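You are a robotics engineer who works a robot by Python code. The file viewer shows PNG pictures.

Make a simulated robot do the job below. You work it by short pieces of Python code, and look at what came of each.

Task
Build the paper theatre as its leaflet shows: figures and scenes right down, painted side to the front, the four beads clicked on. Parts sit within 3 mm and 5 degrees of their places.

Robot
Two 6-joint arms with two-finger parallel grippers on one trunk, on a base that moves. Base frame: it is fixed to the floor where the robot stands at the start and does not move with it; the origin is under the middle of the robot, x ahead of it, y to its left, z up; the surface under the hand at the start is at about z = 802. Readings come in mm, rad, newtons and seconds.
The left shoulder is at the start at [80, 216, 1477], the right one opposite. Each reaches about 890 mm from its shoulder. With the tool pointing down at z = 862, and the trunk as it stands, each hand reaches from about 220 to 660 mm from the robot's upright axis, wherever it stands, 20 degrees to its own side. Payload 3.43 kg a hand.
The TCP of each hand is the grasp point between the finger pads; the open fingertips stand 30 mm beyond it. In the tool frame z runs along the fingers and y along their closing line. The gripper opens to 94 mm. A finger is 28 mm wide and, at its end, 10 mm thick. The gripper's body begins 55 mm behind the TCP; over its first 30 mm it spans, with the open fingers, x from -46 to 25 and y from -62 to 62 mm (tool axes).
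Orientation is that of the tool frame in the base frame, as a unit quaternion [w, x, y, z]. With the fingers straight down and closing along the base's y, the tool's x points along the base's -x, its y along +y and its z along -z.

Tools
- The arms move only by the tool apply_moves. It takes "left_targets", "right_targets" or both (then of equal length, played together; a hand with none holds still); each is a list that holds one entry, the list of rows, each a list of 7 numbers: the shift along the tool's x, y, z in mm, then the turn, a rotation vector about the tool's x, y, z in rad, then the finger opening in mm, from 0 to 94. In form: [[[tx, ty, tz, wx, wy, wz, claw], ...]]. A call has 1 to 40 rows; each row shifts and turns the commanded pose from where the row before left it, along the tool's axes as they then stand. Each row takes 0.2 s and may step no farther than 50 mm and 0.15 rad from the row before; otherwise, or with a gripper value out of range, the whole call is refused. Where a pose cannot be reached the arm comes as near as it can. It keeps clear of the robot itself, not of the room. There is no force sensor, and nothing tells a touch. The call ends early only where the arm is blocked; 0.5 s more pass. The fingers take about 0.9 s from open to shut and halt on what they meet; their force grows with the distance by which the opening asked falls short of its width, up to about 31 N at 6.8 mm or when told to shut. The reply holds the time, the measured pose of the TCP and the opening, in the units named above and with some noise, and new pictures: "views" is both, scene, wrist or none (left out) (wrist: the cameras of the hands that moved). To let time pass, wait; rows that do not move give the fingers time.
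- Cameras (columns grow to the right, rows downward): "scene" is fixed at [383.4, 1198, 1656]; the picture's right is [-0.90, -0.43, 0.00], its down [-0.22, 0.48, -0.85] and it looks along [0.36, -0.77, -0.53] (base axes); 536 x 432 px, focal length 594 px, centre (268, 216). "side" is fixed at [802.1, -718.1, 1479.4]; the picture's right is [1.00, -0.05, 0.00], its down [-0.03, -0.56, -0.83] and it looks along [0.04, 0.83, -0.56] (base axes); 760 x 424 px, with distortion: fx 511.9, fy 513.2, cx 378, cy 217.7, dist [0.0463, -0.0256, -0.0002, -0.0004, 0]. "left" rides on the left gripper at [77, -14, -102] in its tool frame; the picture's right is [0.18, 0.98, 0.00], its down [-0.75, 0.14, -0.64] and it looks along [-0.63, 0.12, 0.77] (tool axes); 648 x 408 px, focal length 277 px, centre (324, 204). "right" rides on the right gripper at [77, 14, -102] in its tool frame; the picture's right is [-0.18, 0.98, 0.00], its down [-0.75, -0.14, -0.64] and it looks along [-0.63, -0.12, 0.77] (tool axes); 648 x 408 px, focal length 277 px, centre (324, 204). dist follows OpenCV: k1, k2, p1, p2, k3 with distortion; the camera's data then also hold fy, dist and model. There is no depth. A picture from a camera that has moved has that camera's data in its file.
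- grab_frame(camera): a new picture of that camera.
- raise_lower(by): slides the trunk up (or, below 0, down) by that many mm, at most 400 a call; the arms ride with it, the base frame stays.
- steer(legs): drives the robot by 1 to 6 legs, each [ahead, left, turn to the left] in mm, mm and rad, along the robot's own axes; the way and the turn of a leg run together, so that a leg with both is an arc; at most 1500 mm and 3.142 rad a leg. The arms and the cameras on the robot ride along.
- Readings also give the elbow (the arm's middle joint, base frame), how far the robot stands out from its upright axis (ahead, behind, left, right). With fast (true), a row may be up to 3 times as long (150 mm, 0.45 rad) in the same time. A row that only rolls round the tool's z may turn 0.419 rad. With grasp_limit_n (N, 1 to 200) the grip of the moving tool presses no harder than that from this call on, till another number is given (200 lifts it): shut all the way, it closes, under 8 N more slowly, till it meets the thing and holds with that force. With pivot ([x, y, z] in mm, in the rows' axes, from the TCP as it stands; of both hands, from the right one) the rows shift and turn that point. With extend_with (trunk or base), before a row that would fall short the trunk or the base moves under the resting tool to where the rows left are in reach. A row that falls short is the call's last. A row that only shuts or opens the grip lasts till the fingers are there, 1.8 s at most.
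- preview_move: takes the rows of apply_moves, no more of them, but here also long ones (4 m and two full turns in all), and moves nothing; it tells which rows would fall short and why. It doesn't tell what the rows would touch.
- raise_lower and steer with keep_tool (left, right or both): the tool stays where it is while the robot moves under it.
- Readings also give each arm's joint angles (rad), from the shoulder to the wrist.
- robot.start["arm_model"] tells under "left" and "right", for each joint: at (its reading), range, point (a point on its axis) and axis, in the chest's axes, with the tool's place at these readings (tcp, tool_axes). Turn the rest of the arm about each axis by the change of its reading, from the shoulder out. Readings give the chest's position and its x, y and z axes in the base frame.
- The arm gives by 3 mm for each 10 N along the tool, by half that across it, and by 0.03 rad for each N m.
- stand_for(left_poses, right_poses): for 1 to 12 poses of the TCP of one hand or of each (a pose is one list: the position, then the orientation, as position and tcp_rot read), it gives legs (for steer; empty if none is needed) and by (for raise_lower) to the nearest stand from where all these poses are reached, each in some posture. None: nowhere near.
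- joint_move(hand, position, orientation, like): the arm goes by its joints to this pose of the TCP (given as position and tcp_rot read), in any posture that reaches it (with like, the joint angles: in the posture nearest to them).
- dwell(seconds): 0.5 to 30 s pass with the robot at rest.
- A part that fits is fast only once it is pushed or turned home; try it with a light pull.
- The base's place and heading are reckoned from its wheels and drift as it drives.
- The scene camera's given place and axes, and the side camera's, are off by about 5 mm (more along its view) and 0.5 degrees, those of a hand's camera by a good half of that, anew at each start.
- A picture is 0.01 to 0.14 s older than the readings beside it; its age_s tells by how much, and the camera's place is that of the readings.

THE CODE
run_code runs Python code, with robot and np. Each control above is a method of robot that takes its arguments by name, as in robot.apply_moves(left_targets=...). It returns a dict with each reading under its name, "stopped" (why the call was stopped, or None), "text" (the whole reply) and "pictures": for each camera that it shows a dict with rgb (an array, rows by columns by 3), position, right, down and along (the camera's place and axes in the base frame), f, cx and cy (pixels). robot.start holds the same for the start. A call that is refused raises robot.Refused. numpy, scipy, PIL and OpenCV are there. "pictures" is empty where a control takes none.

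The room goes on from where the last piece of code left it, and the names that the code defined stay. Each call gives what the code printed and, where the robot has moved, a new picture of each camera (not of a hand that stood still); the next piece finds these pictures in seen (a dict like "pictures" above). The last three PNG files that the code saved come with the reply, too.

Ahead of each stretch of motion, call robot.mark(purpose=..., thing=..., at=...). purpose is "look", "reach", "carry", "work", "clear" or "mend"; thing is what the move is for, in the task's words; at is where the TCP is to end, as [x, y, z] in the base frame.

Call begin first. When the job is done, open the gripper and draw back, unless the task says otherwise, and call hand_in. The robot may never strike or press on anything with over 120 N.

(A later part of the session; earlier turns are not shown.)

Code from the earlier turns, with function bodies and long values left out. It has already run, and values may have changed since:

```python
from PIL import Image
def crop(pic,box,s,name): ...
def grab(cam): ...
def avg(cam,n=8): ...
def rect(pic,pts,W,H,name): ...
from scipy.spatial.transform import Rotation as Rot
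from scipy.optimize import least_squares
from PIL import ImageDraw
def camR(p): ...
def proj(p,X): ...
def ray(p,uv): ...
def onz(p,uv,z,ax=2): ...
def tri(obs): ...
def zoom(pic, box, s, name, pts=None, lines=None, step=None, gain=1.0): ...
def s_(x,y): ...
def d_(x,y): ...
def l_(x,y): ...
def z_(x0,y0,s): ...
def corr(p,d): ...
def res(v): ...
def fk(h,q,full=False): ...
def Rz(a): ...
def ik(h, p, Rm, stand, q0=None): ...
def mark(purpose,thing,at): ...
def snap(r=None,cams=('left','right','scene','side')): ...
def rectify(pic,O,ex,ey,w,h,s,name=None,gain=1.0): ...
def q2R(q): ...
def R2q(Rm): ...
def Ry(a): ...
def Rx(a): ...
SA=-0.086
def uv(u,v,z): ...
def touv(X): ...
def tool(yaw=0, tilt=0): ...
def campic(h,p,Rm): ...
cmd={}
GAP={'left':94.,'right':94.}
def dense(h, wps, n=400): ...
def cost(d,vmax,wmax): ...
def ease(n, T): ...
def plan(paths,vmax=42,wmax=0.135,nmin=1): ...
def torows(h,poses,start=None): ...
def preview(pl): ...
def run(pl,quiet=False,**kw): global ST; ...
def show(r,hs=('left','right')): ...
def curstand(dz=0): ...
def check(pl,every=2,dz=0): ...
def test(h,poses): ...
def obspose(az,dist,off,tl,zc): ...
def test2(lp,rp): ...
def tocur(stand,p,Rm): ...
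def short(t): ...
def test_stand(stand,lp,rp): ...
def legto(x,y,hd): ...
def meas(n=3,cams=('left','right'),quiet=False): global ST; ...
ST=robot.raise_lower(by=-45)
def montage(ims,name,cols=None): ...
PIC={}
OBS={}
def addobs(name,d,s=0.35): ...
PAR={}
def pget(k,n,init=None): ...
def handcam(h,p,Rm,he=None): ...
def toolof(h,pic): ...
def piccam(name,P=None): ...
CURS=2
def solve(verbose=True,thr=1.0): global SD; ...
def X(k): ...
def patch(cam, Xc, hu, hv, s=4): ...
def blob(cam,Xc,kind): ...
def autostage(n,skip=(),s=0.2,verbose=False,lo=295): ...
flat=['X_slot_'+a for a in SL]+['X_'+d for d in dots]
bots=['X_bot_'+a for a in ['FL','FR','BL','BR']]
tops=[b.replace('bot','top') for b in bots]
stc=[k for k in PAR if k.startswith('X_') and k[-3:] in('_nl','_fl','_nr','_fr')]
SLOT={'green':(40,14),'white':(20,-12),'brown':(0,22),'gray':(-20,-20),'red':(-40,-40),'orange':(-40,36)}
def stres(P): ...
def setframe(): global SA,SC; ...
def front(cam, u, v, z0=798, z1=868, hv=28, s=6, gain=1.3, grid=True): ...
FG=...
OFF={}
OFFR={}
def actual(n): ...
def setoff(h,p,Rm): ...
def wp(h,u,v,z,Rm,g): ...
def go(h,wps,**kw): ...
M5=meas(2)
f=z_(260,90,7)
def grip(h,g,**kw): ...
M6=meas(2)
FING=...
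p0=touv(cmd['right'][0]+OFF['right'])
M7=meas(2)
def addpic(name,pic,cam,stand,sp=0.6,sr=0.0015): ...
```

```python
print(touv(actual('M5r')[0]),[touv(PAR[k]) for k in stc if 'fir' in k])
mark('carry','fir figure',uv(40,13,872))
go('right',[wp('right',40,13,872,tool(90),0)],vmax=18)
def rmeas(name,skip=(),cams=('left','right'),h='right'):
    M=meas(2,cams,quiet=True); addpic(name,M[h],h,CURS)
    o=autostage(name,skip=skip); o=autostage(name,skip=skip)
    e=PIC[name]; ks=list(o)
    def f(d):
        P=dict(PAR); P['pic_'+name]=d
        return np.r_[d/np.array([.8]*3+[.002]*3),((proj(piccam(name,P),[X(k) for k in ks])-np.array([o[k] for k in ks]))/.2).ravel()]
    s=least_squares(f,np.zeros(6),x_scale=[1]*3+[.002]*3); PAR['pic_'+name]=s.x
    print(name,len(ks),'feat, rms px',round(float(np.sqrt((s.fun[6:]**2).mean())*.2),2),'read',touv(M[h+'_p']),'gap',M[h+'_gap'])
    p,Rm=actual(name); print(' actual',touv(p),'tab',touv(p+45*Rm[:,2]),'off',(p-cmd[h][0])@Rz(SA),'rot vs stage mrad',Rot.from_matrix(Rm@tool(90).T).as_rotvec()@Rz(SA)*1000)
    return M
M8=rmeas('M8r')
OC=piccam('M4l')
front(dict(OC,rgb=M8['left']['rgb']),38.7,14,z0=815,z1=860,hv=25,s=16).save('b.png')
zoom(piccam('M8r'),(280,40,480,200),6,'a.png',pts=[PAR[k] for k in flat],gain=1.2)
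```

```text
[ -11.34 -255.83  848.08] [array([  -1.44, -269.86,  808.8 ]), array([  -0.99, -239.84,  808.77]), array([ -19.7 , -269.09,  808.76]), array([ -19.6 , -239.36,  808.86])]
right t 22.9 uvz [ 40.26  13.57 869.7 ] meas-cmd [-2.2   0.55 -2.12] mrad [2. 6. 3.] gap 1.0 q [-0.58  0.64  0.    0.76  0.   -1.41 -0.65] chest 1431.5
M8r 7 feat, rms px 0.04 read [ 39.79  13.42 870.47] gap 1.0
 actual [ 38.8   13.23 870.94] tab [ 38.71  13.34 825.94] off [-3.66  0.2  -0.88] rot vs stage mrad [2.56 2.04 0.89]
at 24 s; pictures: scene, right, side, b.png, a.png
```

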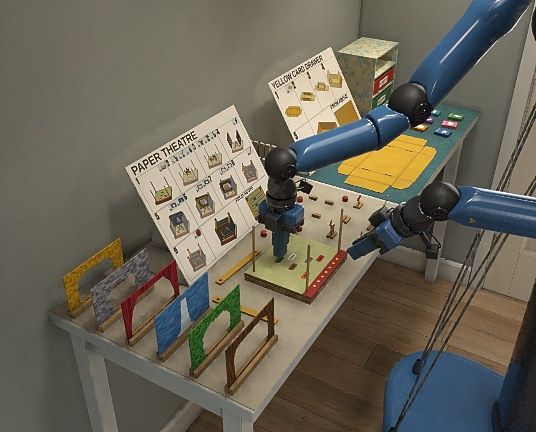

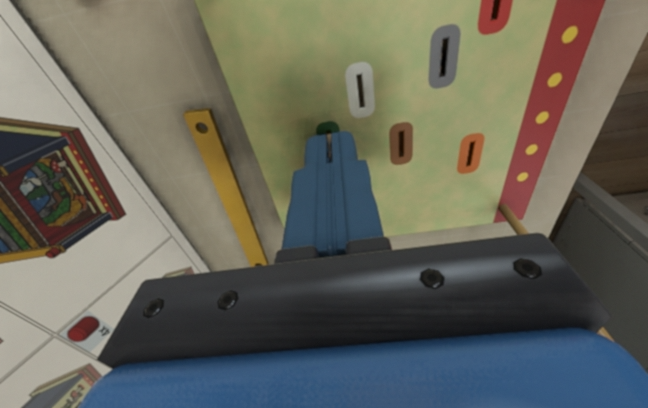

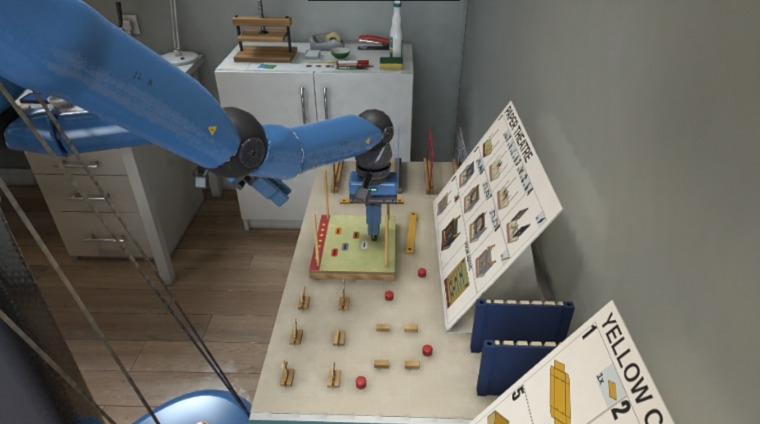

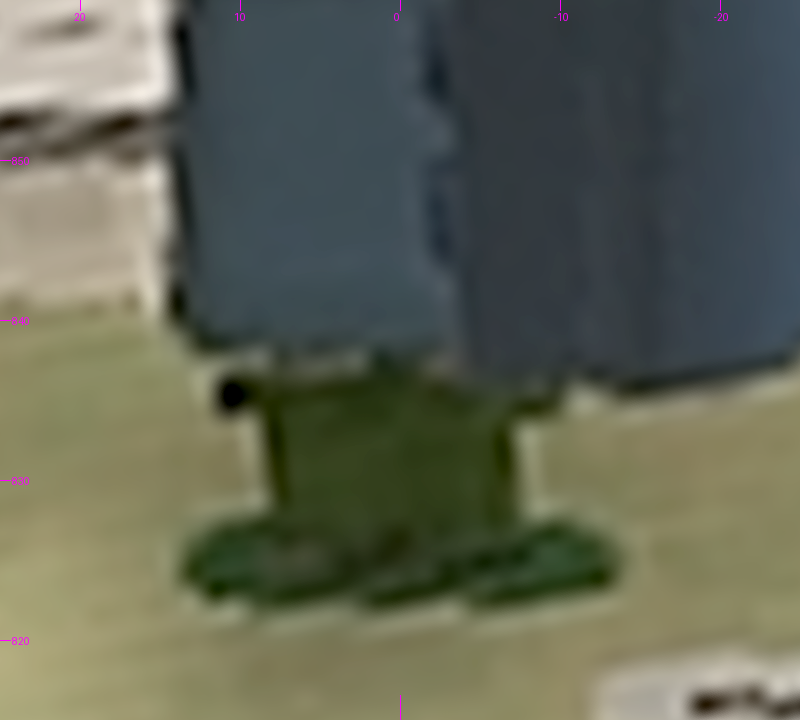

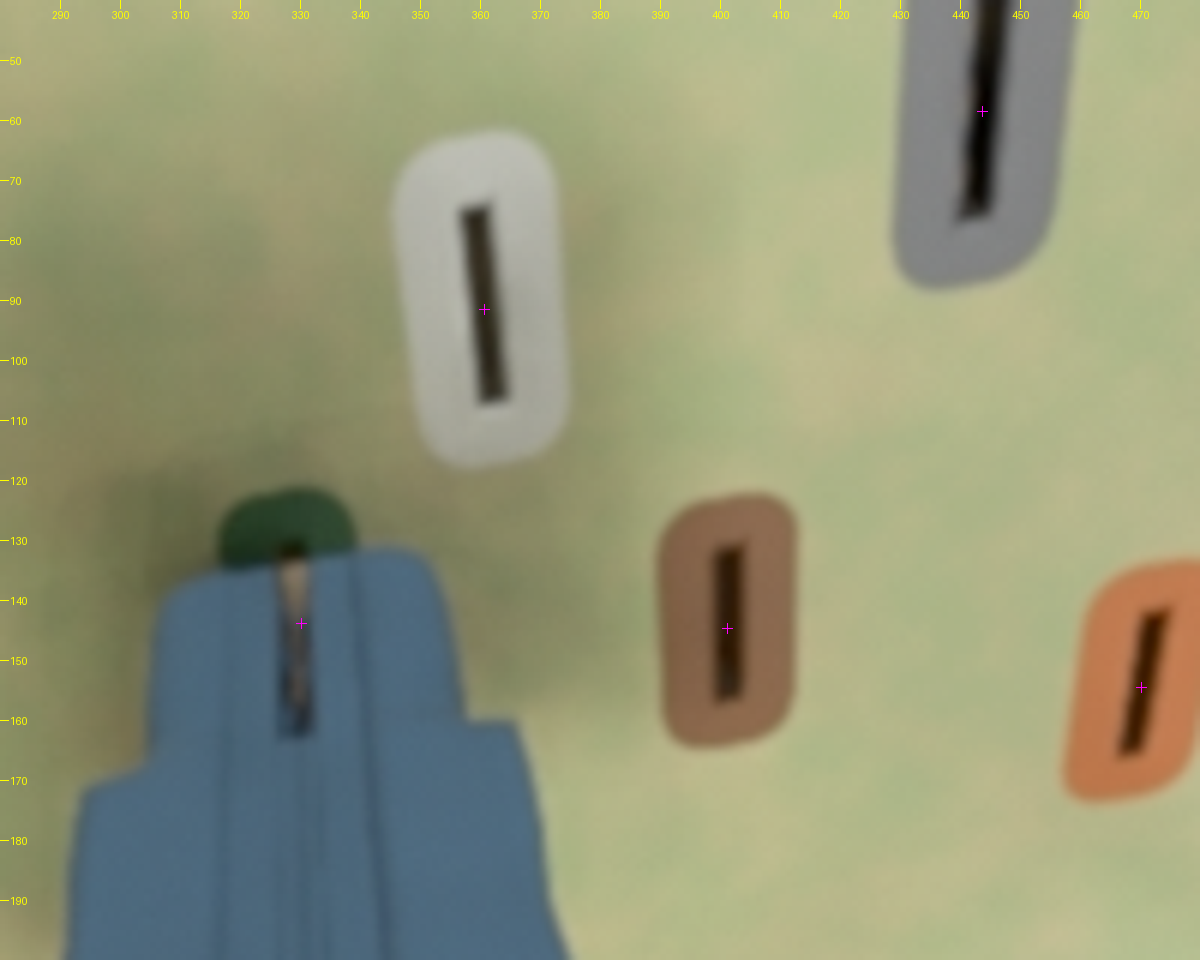

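```python
def nudge(h,du,dv,dz,g=None,n=1,dR=None,**kw):
    p0,R0_=cmd[h]; d=Rz(SA)@np.array([du,dv,dz],float); g=GAP[h] if g is None else g
    w=np.zeros(3) if dR is None else Rz(SA)@np.array(dR,float)
    return run({h:[(p0+d*(k+1)/n,Rot.from_rotvec(w*(k+1)/n).as_matrix()@R0_,g) for k in range(n)]},**kw)
nudge('right',1.3,-0.3,-0.3)
M9=rmeas('M9r')
zoom(piccam('M9r'),(290,100,390,180),10,'a.png',pts=[PAR[k] for k in flat],gain=1.6)
```

```text
right t 24.4 uvz [ 41.67  13.51 869.8 ] meas-cmd [-2.09  0.78 -1.72] mrad [2. 6. 3.] gap 1.0 q [-0.58  0.65  0.    0.76  0.   -1.4  -0.66] chest 1431.5
M9r 8 feat, rms px 0.25 read [ 41.8   13.43 870.64] gap 1.0
 actual [ 40.9   13.09 871.55] tab [ 40.91  13.16 826.55] off [-2.85  0.36  0.03] rot vs stage mrad [ 1.67 -0.21  3.43]
at 25 s; pictures: scene, side, a.png
```

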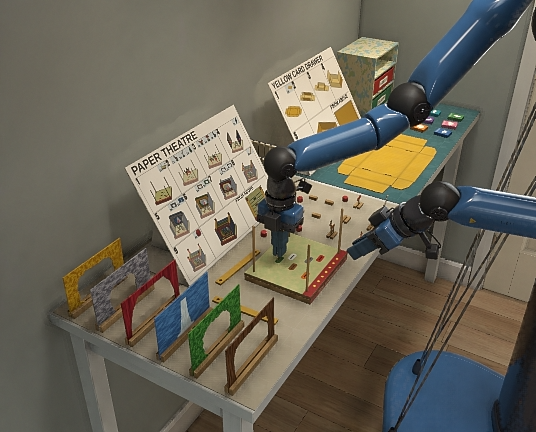

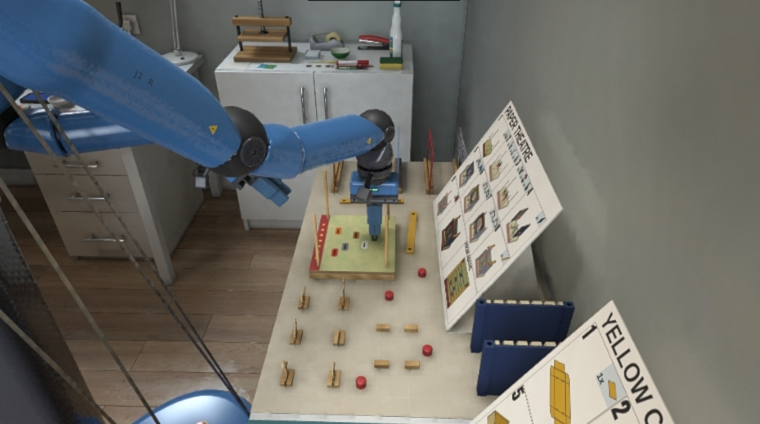

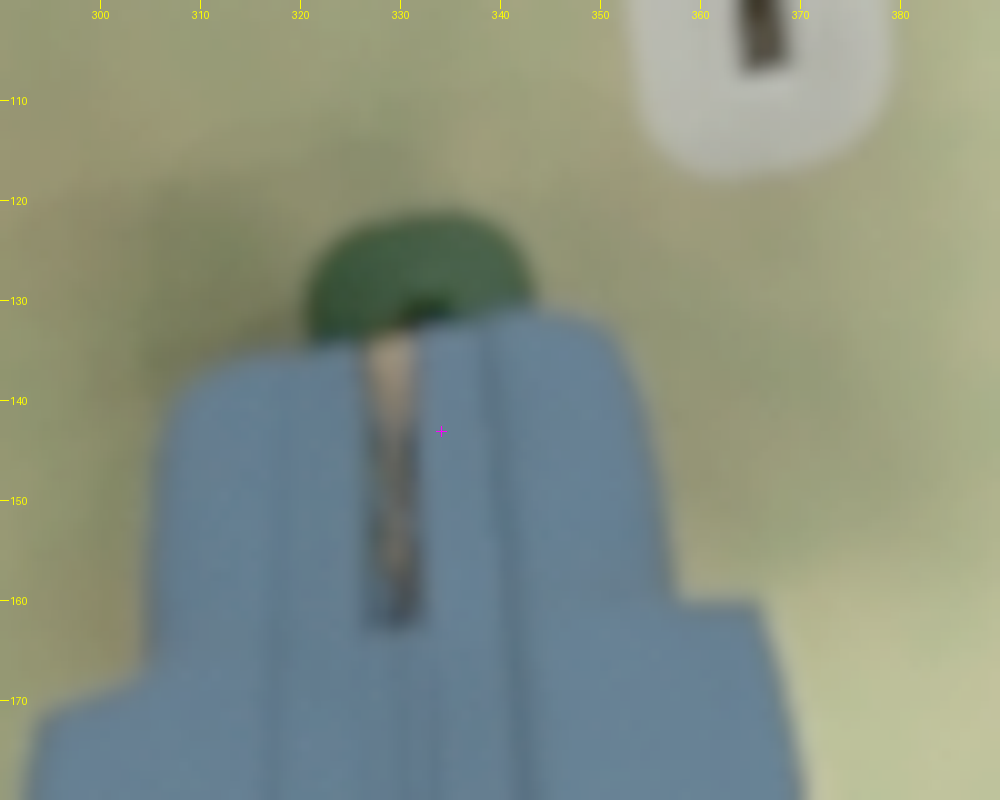

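```python
mark('carry','fir figure',uv(40,13,862))
nudge('right',-0.5,0,-5.5,n=2)
M10=rmeas('M10r',skip=['green'])
montage([front(dict(OC,rgb=M10['left']['rgb']),38.7,14,z0=815,z1=860,hv=25,s=16),zoom(piccam('M10r'),(290,100,370,170),10,None,gain=1.6)],'a.png')
```

```text
right t 26.1 uvz [ 41.51  14.09 867.4 ] meas-cmd [-1.74  1.37  1.38] mrad [3. 5. 3.] gap 1.0 q [-0.58  0.65  0.    0.73  0.   -1.39 -0.66] chest 1431.4
M10r 7 feat, rms px 0.04 read [ 41.89  14.02 868.02] gap 1.0
 actual [ 40.91  12.89 868.59] tab [ 40.91  13.04 823.59] off [-2.35  0.16  2.57] rot vs stage mrad [3.43 0.12 0.74]
at 27 s; pictures: scene, side, a.png
```

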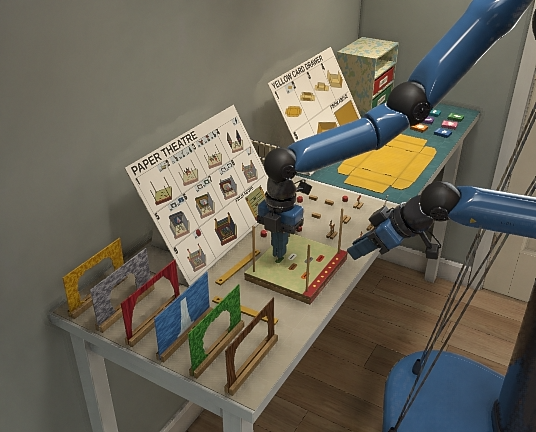

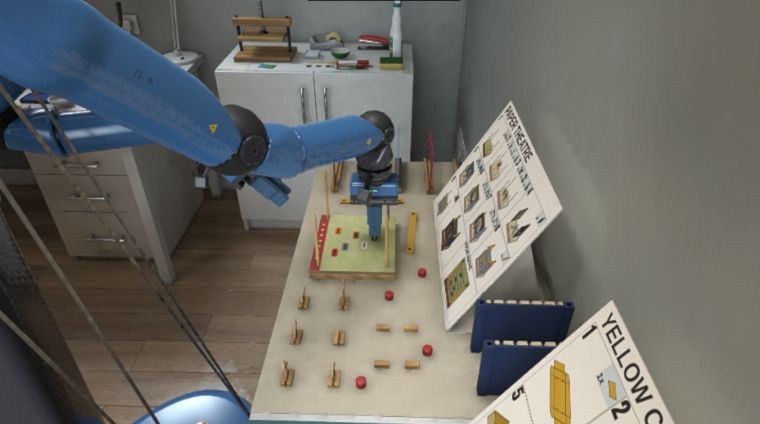

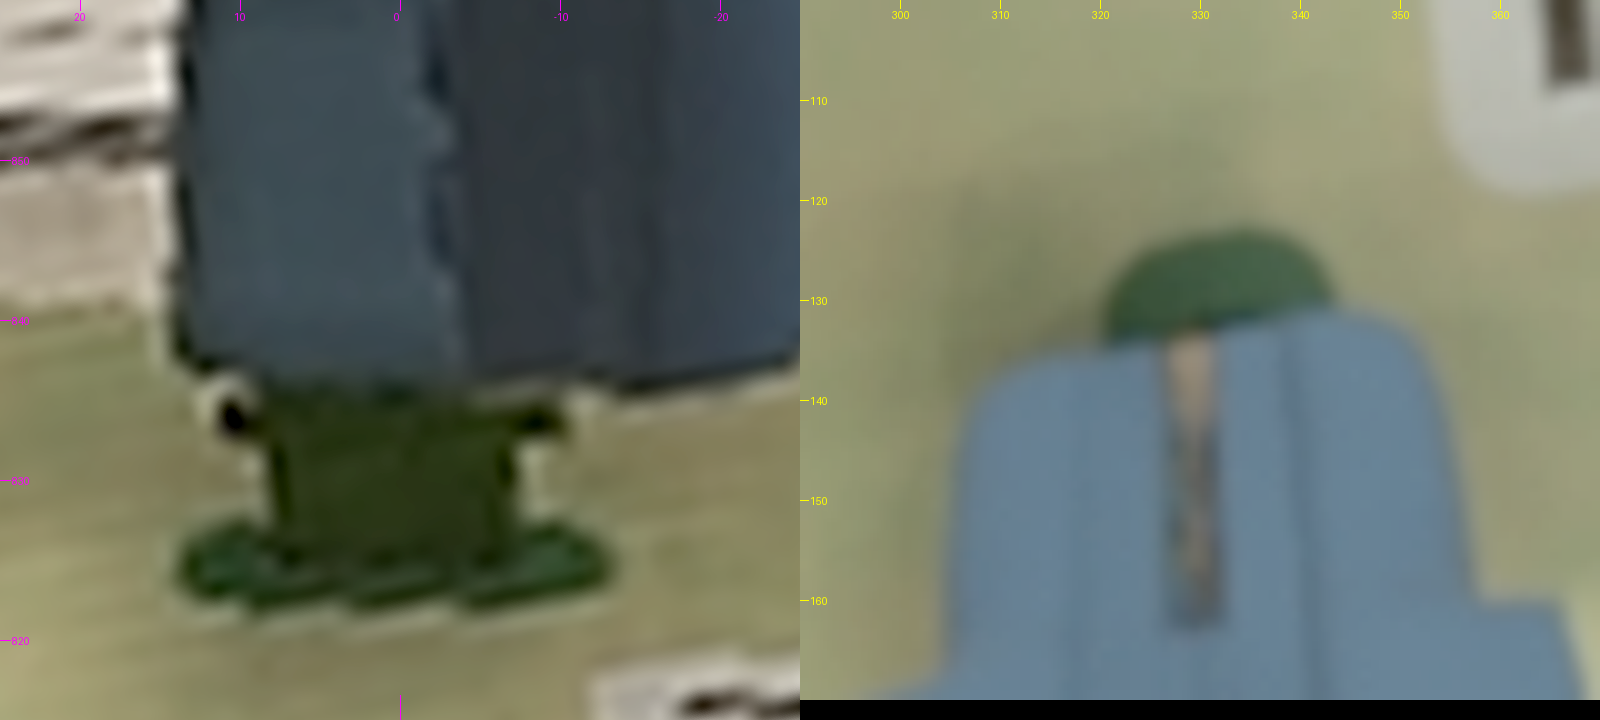

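```python
nudge('right',-1.3,0,1.0,n=2)
M11=rmeas('M11r',skip=['green'])
montage([front(dict(OC,rgb=M11['left']['rgb']),38.7,14,z0=815,z1=860,hv=25,s=16),zoom(piccam('M11r'),(290,100,370,170),10,None,gain=1.6)],'a.png')
```

```text
right t 27.6 uvz [ 41.4   14.28 867.4 ] meas-cmd [-0.56  1.56  0.38] mrad [ 7. -1.  1.] gap 1.0 q [-0.58  0.65  0.    0.74  0.   -1.39 -0.65] chest 1431.3
M11r 7 feat, rms px 0.04 read [ 41.14  13.02 867.81] gap 1.0
 actual [ 40.6   12.79 868.64] tab [ 40.73  13.06 823.65] off [-1.36  0.07  1.63] rot vs stage mrad [ 5.86 -3.    0.1 ]
at 29 s; pictures: scene, side, a.png
```

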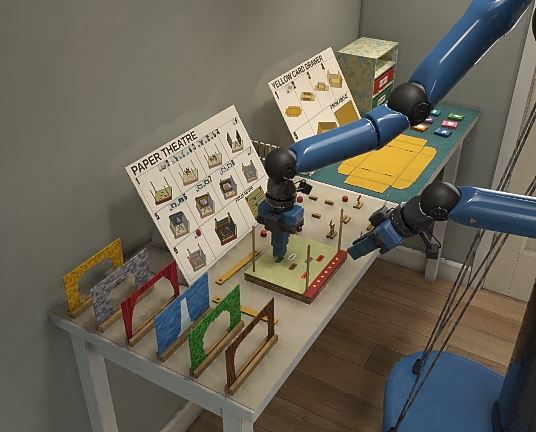

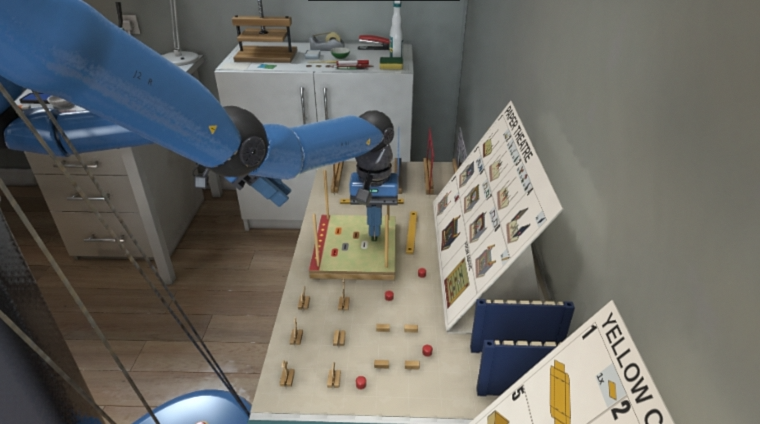

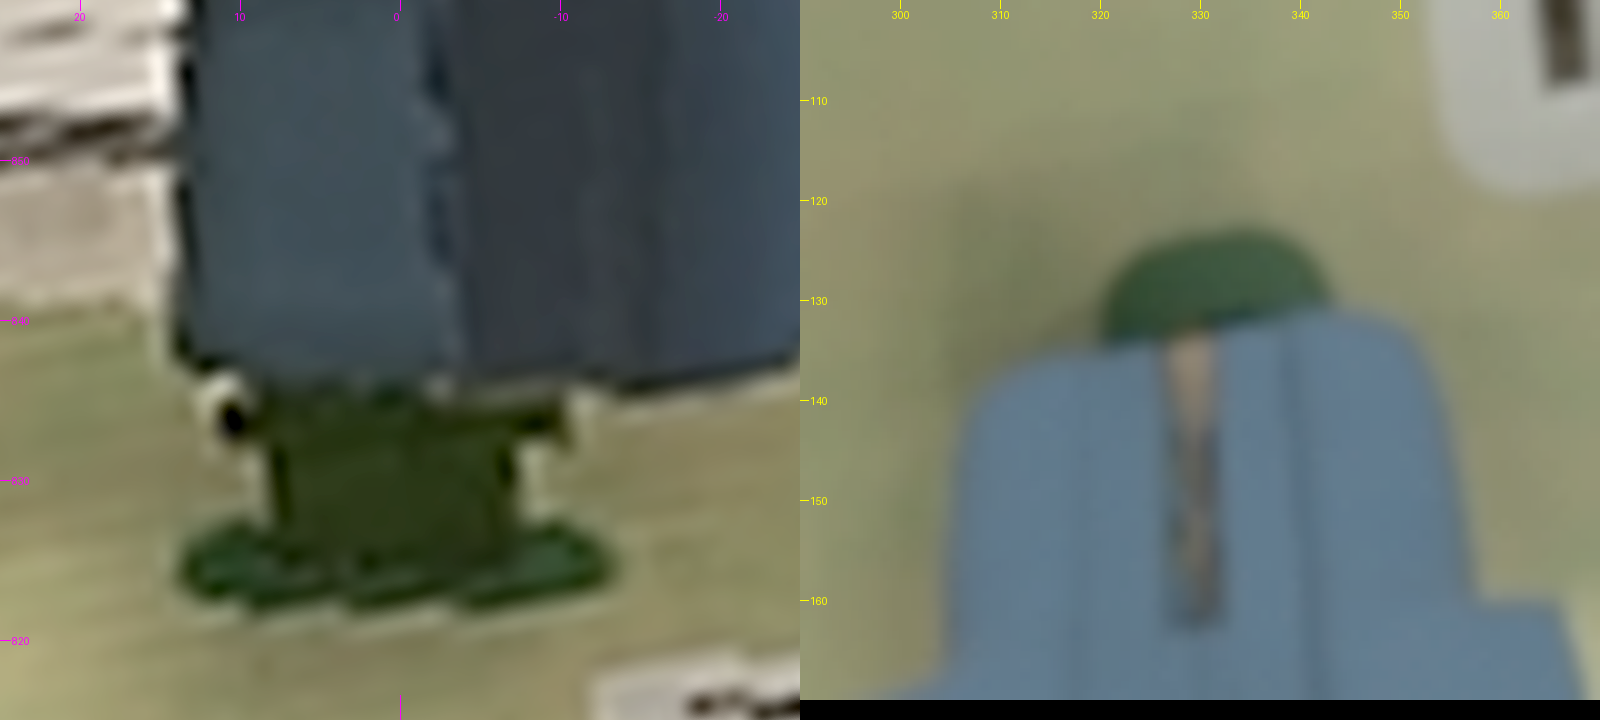

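```python
nudge('right',-1.3,0,0.4,n=2)
M12=rmeas('M12r',skip=['green'])
montage([front(dict(OC,rgb=M12['left']['rgb']),38.7,14,z0=815,z1=860,hv=25,s=16),zoom(piccam('M12r'),(290,100,370,170),10,None,gain=1.6)],'a.png')
```

```text
right t 29.3 uvz [ 40.4   13.09 867.5 ] meas-cmd [-0.26  0.36  0.08] mrad [2. 3. 3.] gap 1.0 q [-0.58  0.64  0.    0.75  0.   -1.4  -0.65] chest 1431.1
M12r 7 feat, rms px 0.03 read [ 39.9   12.37 867.37] gap 1.0
 actual [ 39.48  12.02 867.75] tab [ 39.5   12.18 822.75] off [-1.18 -0.7   0.34] rot vs stage mrad [ 3.47 -0.44  0.58]
at 30 s; pictures: scene, side, a.png
```

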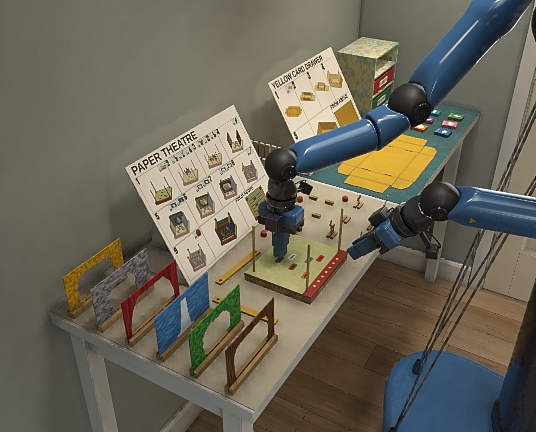

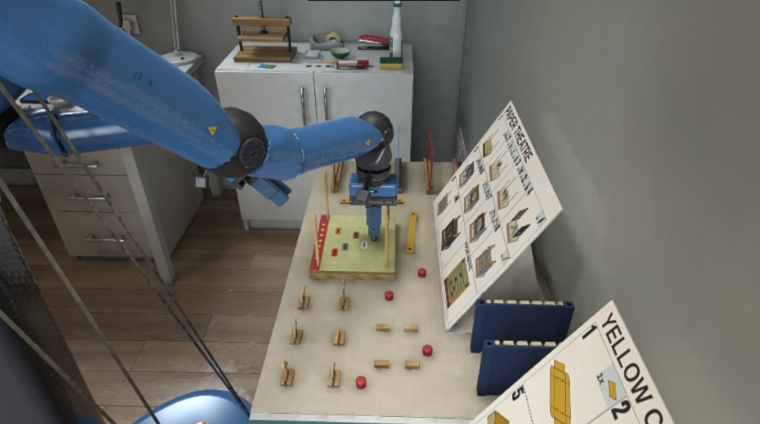

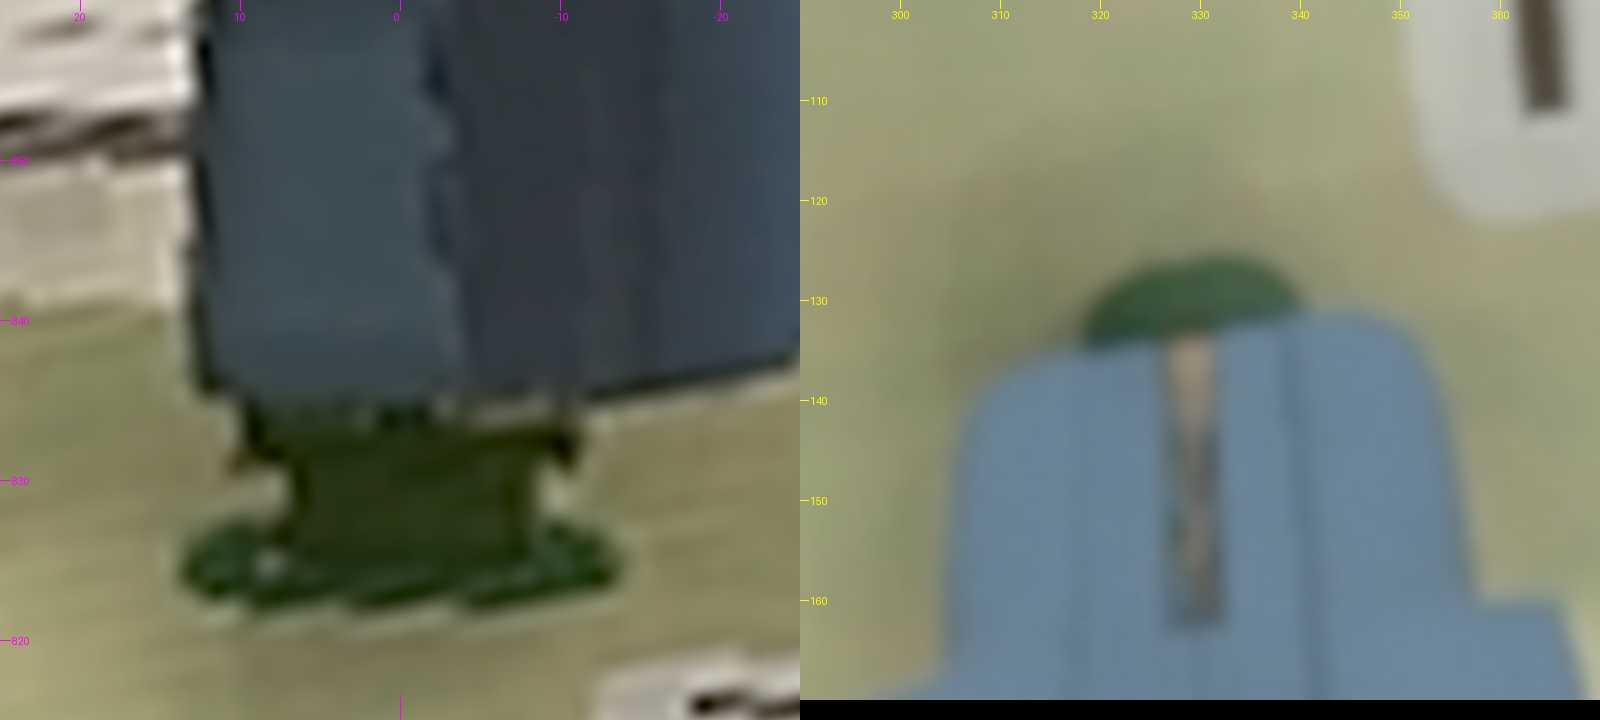

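```python
mark('work','fir figure',uv(40,13,860.5))
nudge('right',1.3,0.6,-10,n=3)
M13=rmeas('M13r',skip=['green'])
montage([front(dict(OC,rgb=M13['left']['rgb']),38.7,14,z0=815,z1=860,hv=25,s=16),zoom(piccam('M13r'),(290,100,370,170),10,None,gain=1.6)],'a.png')
```

```text
right t 31.1 uvz [ 40.19  13.27 860.1 ] meas-cmd [-1.77 -0.06  2.68] mrad [5. 3. 3.] gap 1.0 q [-0.58  0.67  0.    0.68  0.   -1.35 -0.65] chest 1431.5
M13r 7 feat, rms px 0.04 read [ 39.91  13.44 860.28] gap 1.0
 actual [ 39.65  12.63 861.13] tab [ 39.59  12.78 816.13] off [-2.31 -0.69  3.71] rot vs stage mrad [3.3  1.43 0.7 ]
at 32 s; pictures: scene, right, side, a.png
```

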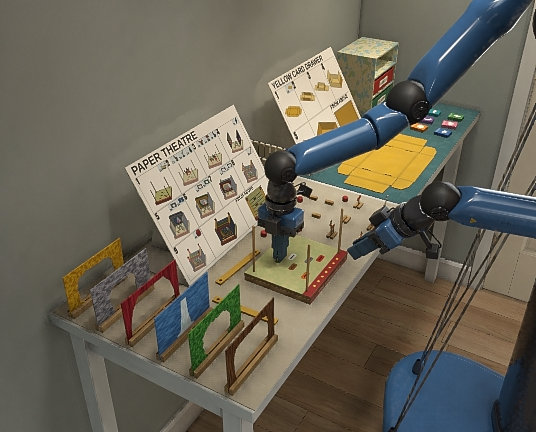

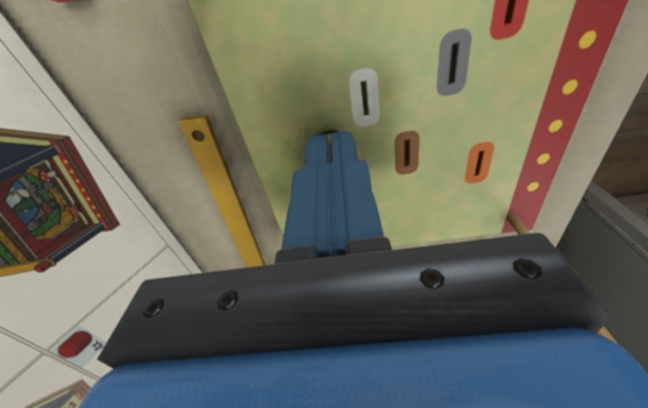

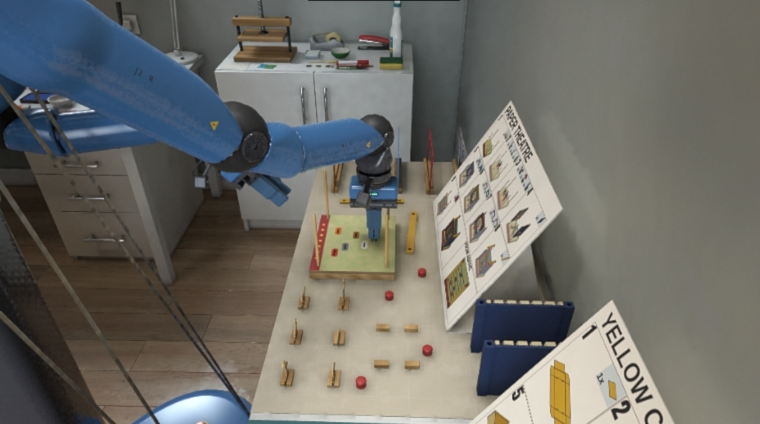

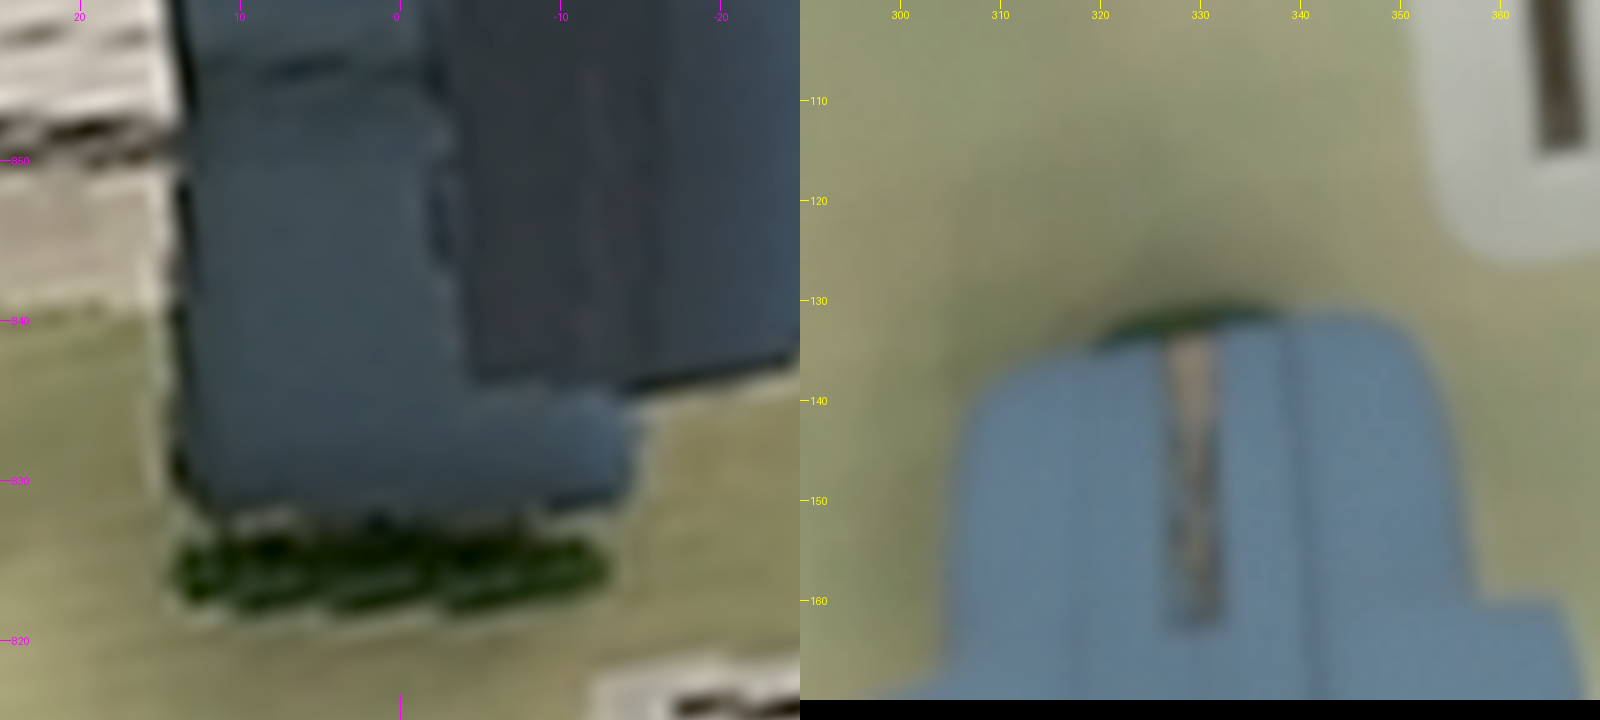

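```python
def release_and_reach(name,label,g_rel=11,off=(-2.2,-1.0,0.4),zg=848):
    p0=touv(cmd['right'][0]); Rm=cmd['right'][1]
    mark('clear',LAST,uv(p0[0],p0[1],905))
    run({'right':[(cmd['right'][0]+[0,0,1.5],Rm,g_rel),(cmd['right'][0]+[0,0,1.5],Rm,g_rel),(cmd['right'][0]+[0,0,2.5],Rm,g_rel)]},quiet=True)
    OFF['right']=Rz(SA)@np.array(off); OFFR['right']=Rot.from_rotvec(Rz(SA)@[0.001,0.0015,0]).as_matrix()
    u,v=FG[name]; mark('reach',label,uv(u,v,zg))
    um=float(np.clip((p0[0]+u)/2,-5,5))
    go('right',[(uv(p0[0],p0[1],900),Rm,g_rel),(uv(p0[0]*.9,p0[1]-22,926),Rm,12),wp('right',um,-90,932,tool(90),14),wp('right',u,v+18,918,tool(90),16),wp('right',u,v,892,tool(90),16),wp('right',u,v,zg,tool(90),16)],vmax=34)
LAST='fir figure'
release_and_reach('stork','stork figure')
def look_grasp(name,tag):
    M=meas(2,quiet=True); addpic(tag,M['right'],'right',CURS); c=piccam(tag); u,v=FG[name]
    print('read',touv(M['right_p']))
    ln=[[uv(u+a,v+b,808.8) for a,b in [(-9.1,15),(-9.1,-15),(9.1,-15),(9.1,15)]]]
    p,Rm=actual(tag); ln.append([p+Rm@[x,0,z] for x,z in [(14,45),(14,30),(14,0)]])
    return M,zoom(c,(280,100,390,230),7,None,lines=ln,gain=1.3)
M14,im=look_grasp('stork','M14r')
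def stageview(M,z1=885): return front(dict(OC,rgb=M['left']['rgb']),0,0,z0=805,z1=z1,hv=62,s=7)
montage([im,stageview(M14)],'a.png')
```

```text
right t 36.6 uvz [ -84.28 -339.04  846.5 ] meas-cmd [-0.98 -1.24 -1.1 ] mrad [-0.  3. -2.] gap 14.9 q [-0.06 -0.34  0.    1.94 -0.   -1.6  -1.18] chest 1431.0
read [ -84.07 -338.88  846.83]
at 38 s; pictures: scene, right, side, a.png
```

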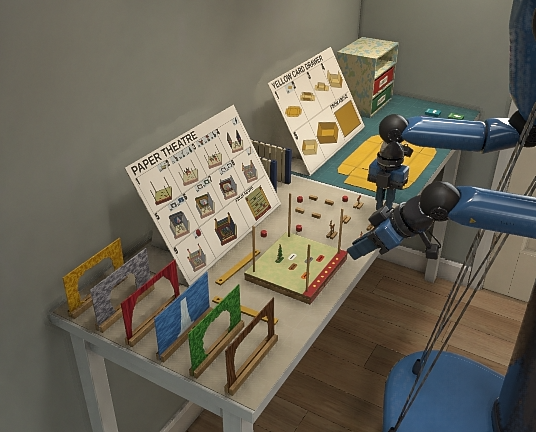

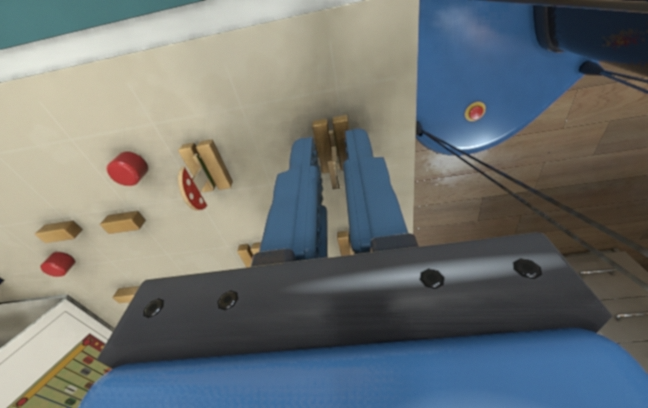

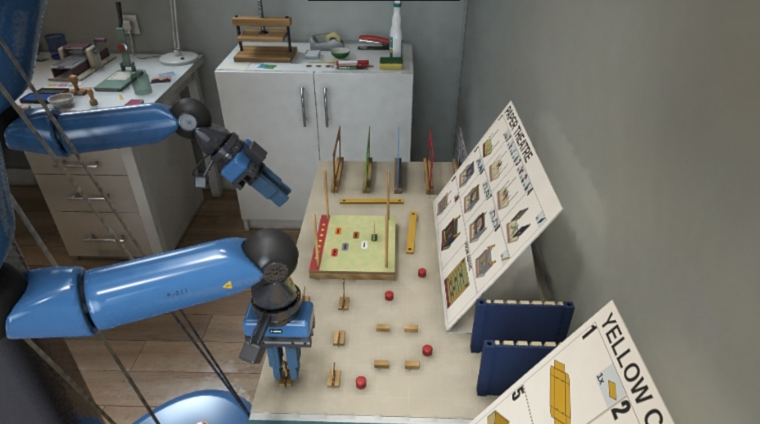

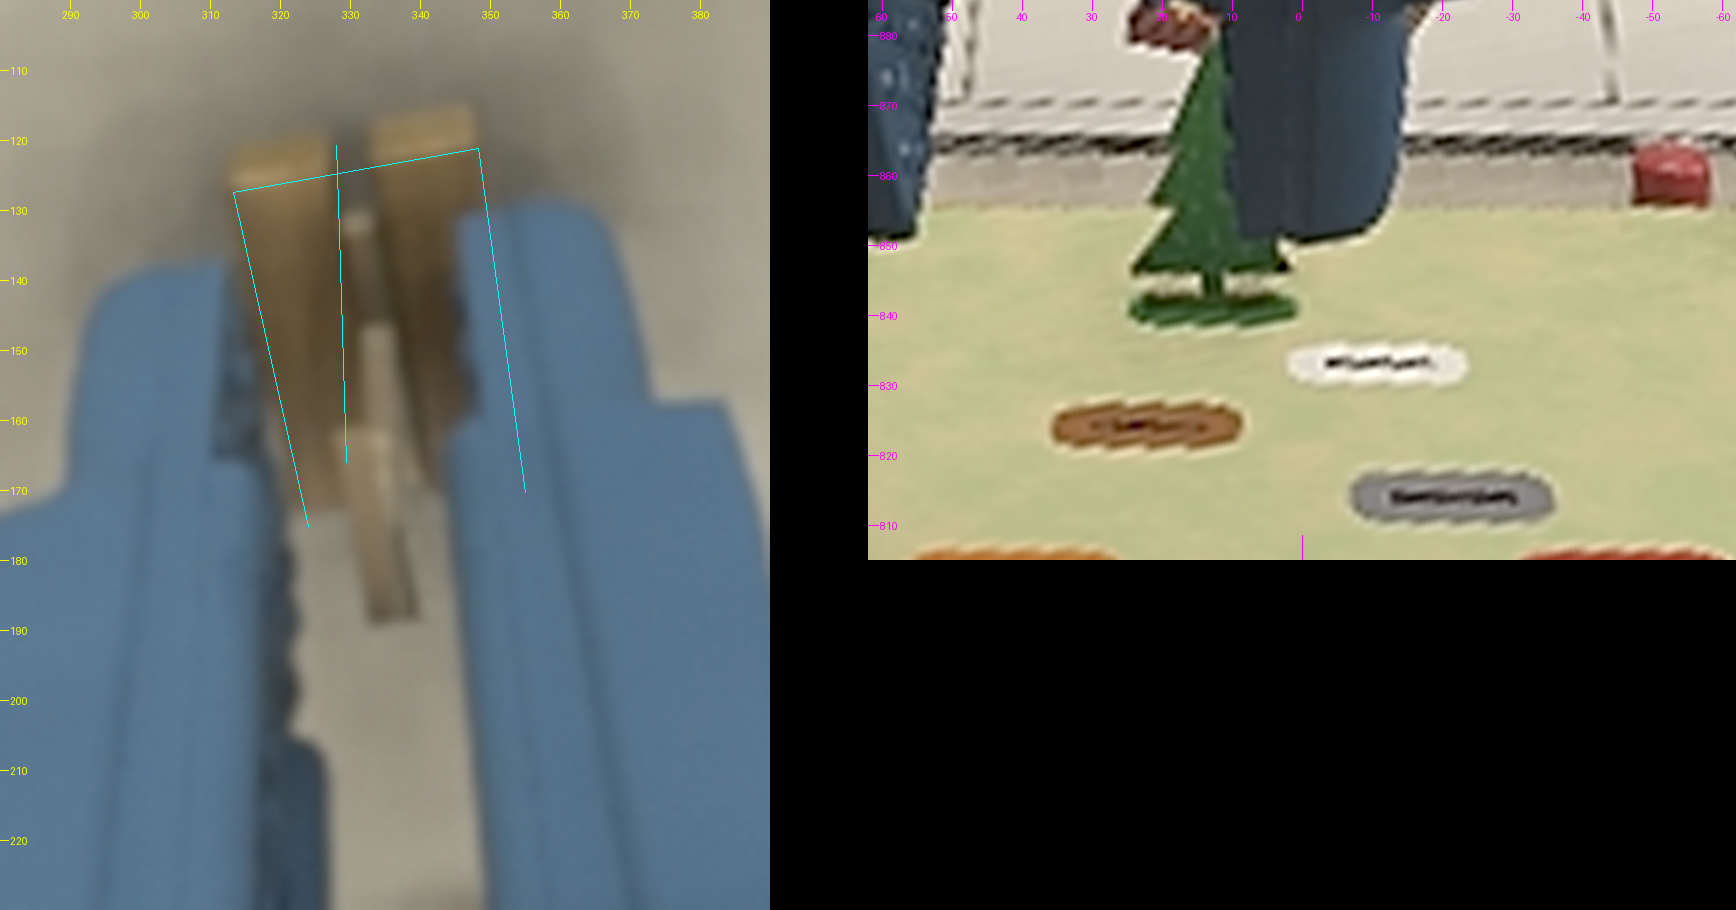

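```python
def take_and_hover(name,label,slot,du,dv_fig,ztab,off=(-2.6,0,-0.2),clear=6):
    global LAST,HOLD
    LAST=label; u,v=FG[name]; mark('reach',label,uv(u,v,848))
    p,Rm=cmd['right']; p=p+Rz(SA)@[du,0,0]
    run({'right':[(p,Rm,8),(p,Rm,0)]})
    assert 0.3<ST['right_finger_gap']<2.5
    su,sv=SLOT[slot]; zh=824+ztab+clear; HOLD=dict(slot=slot,dv=dv_fig,zt=ztab)
    mark('carry',label,uv(su,sv,824+ztab-8))
    p0=touv(p); OFF['right']=Rz(SA)@np.array(off); OFFR['right']=Rot.from_rotvec(Rz(SA)@[0.002,0.001,0.001]).as_matrix()
    um=float(np.clip((p0[0]+su)/2,-5,5)); sv=sv-dv_fig
    pl=plan({'right':[(uv(p0[0],p0[1],870),Rm,0),(uv(p0[0],p0[1]+18,912),Rm,0),wp('right',um,-95,930,tool(90),0),wp('right',su,sv-14,920,tool(90),0),wp('right',su,sv,898,tool(90),0),wp('right',su,sv,zh+4,tool(90),0)]},vmax=32)
    pl['right']+=[wp('right',su,sv,zh+1.5,tool(90),0),wp('right',su,sv,zh,tool(90),0)]
    run(pl)
DONE=['green']
def tabview(M):
    su,sv=SLOT[HOLD['slot']]
    return front(dict(OC,rgb=M['left']['rgb']),su-1.3,sv,z0=815,z1=855,hv=25,s=16)
def state(tag):
    M=rmeas(tag,skip=DONE+[HOLD['slot']]); p,Rm=actual(tag); su,sv=SLOT[HOLD['slot']]
    t=touv(p+HOLD['zt']*Rm[:,2])+[0,HOLD['dv'],0]; HOLD['err']=t-[su,sv,823.7]; print(' tab error',HOLD['err'])
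    montage([tabview(M),zoom(piccam(tag),(290,100,370,164),10,None,gain=1.6)],'a.png'); return M
take_and_hover('stork','stork figure','white',-1.2,-0.8,43.9)
M15=state('M15r')
for cam,P0 in [('scene','S'),('side','D')]:
    c=dict(piccam(P0),rgb=grab(cam)['rgb'])
    for k in ['slot_red','slot_brown']:
        b=blob(c,X(k),'ring'); print(cam,k,b[0]-OBS[(P0,k)][0],b[1])
```

```text
right t 38.2 uvz [ -85.04 -339.51  845.4 ] meas-cmd [-0.54 -1.71 -2.2 ] mrad [-0.  3. -2.] gap 5.1 q [-0.06 -0.35  0.    1.95 -0.   -1.6  -1.18] chest 1431.0
Traceback (most recent call last):
  File "code35", line 23, in <module>
    take_and_hover('stork','stork figure','white',-1.2,-0.8,43.9)
    ~~~~~~~~~~~~~~^^^^^^^^^^^^^^^^^^^^^^^^^^^^^^^^^^^^^^^^^^^^^^^
  File "code35", line 7, in take_and_hover
    assert 0.3<ST['right_finger_gap']<2.5
           ^^^^^^^^^^^^^^^^^^^^^^^^^^^^^^
AssertionError
at 38 s; pictures: scene, right, side
```

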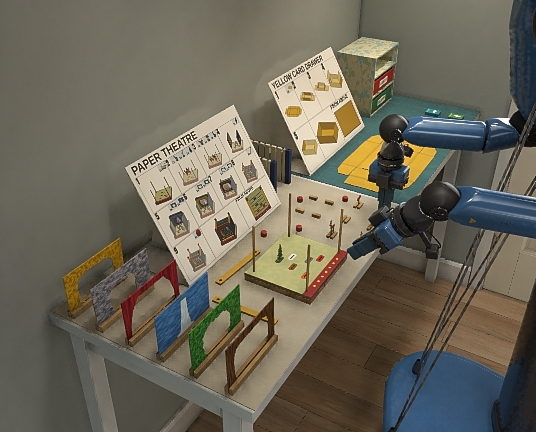

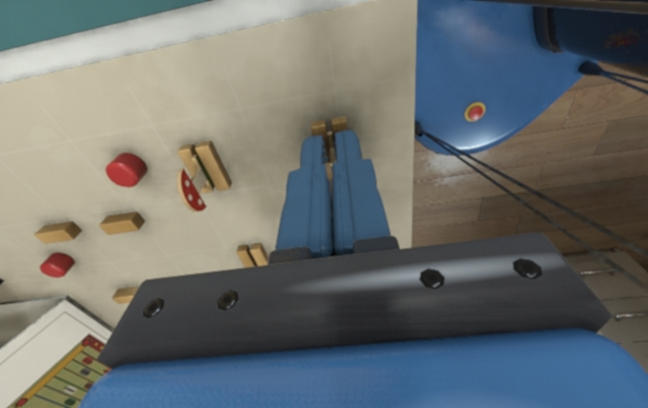

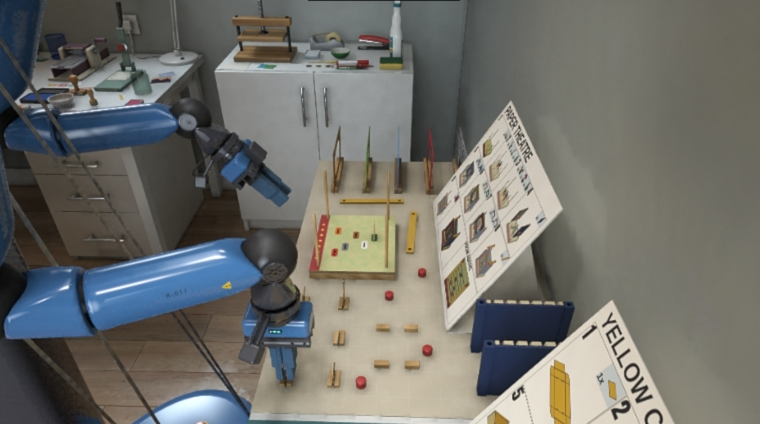

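```python
def grasp_offsets(tag,M):
    # where the stand's near top edge lies in the tool frame -> the figure's offset in the hand
    addpic(tag,M['right'],'right',CURS); c=piccam(tag); p,Rm=actual(tag); t=touv(p)
    o=rectify(c,uv(t[0]+15,t[1]-26,808.8),-Rz(SA)[:,0],Rz(SA)[:,1],30,24,20,gain=1.3); im=Image.fromarray(o); d=ImageDraw.Draw(im)
    for a in range(-20,-9,1): d.line([(0,(a+26)*20),(20 if a%5 else 600,(a+26)*20)],fill=(0,255,255)); d.text((22,(a+26)*20-5),str(a),fill=(0,255,255))
    d.line([(300,0),(300,480)],fill=(255,0,255)); print(tag,'tcp',t,'gap',M['right_gap']); return im
M15=meas(2)
montage([grasp_offsets('M6r',M6),grasp_offsets('M15r',M15),zoom(M15['right'],(290,100,370,180),7,None,gain=1.4)],'a.png')
```

```text
left uvz [-161.96   15.46  939.64] meas-cmd [ 2.4   0.9  -0.28] mrad [-1.5  2.  -0.2] sd [0.24 0.91 0.24] gap 19.5 chest 1431.0
right uvz [ -84.57 -338.85  846.05] meas-cmd [-0.07 -1.05 -1.55] mrad [-0.6  0.9 -0.3] sd [0.53 0.62 0.75] gap 5.1 chest 1431.0
M6r tcp [  -9.77 -255.5   848.1 ] gap 1.0
M15r tcp [ -84.57 -338.85  846.05] gap 5.1
at 39 s; pictures: scene, side, a.png
```

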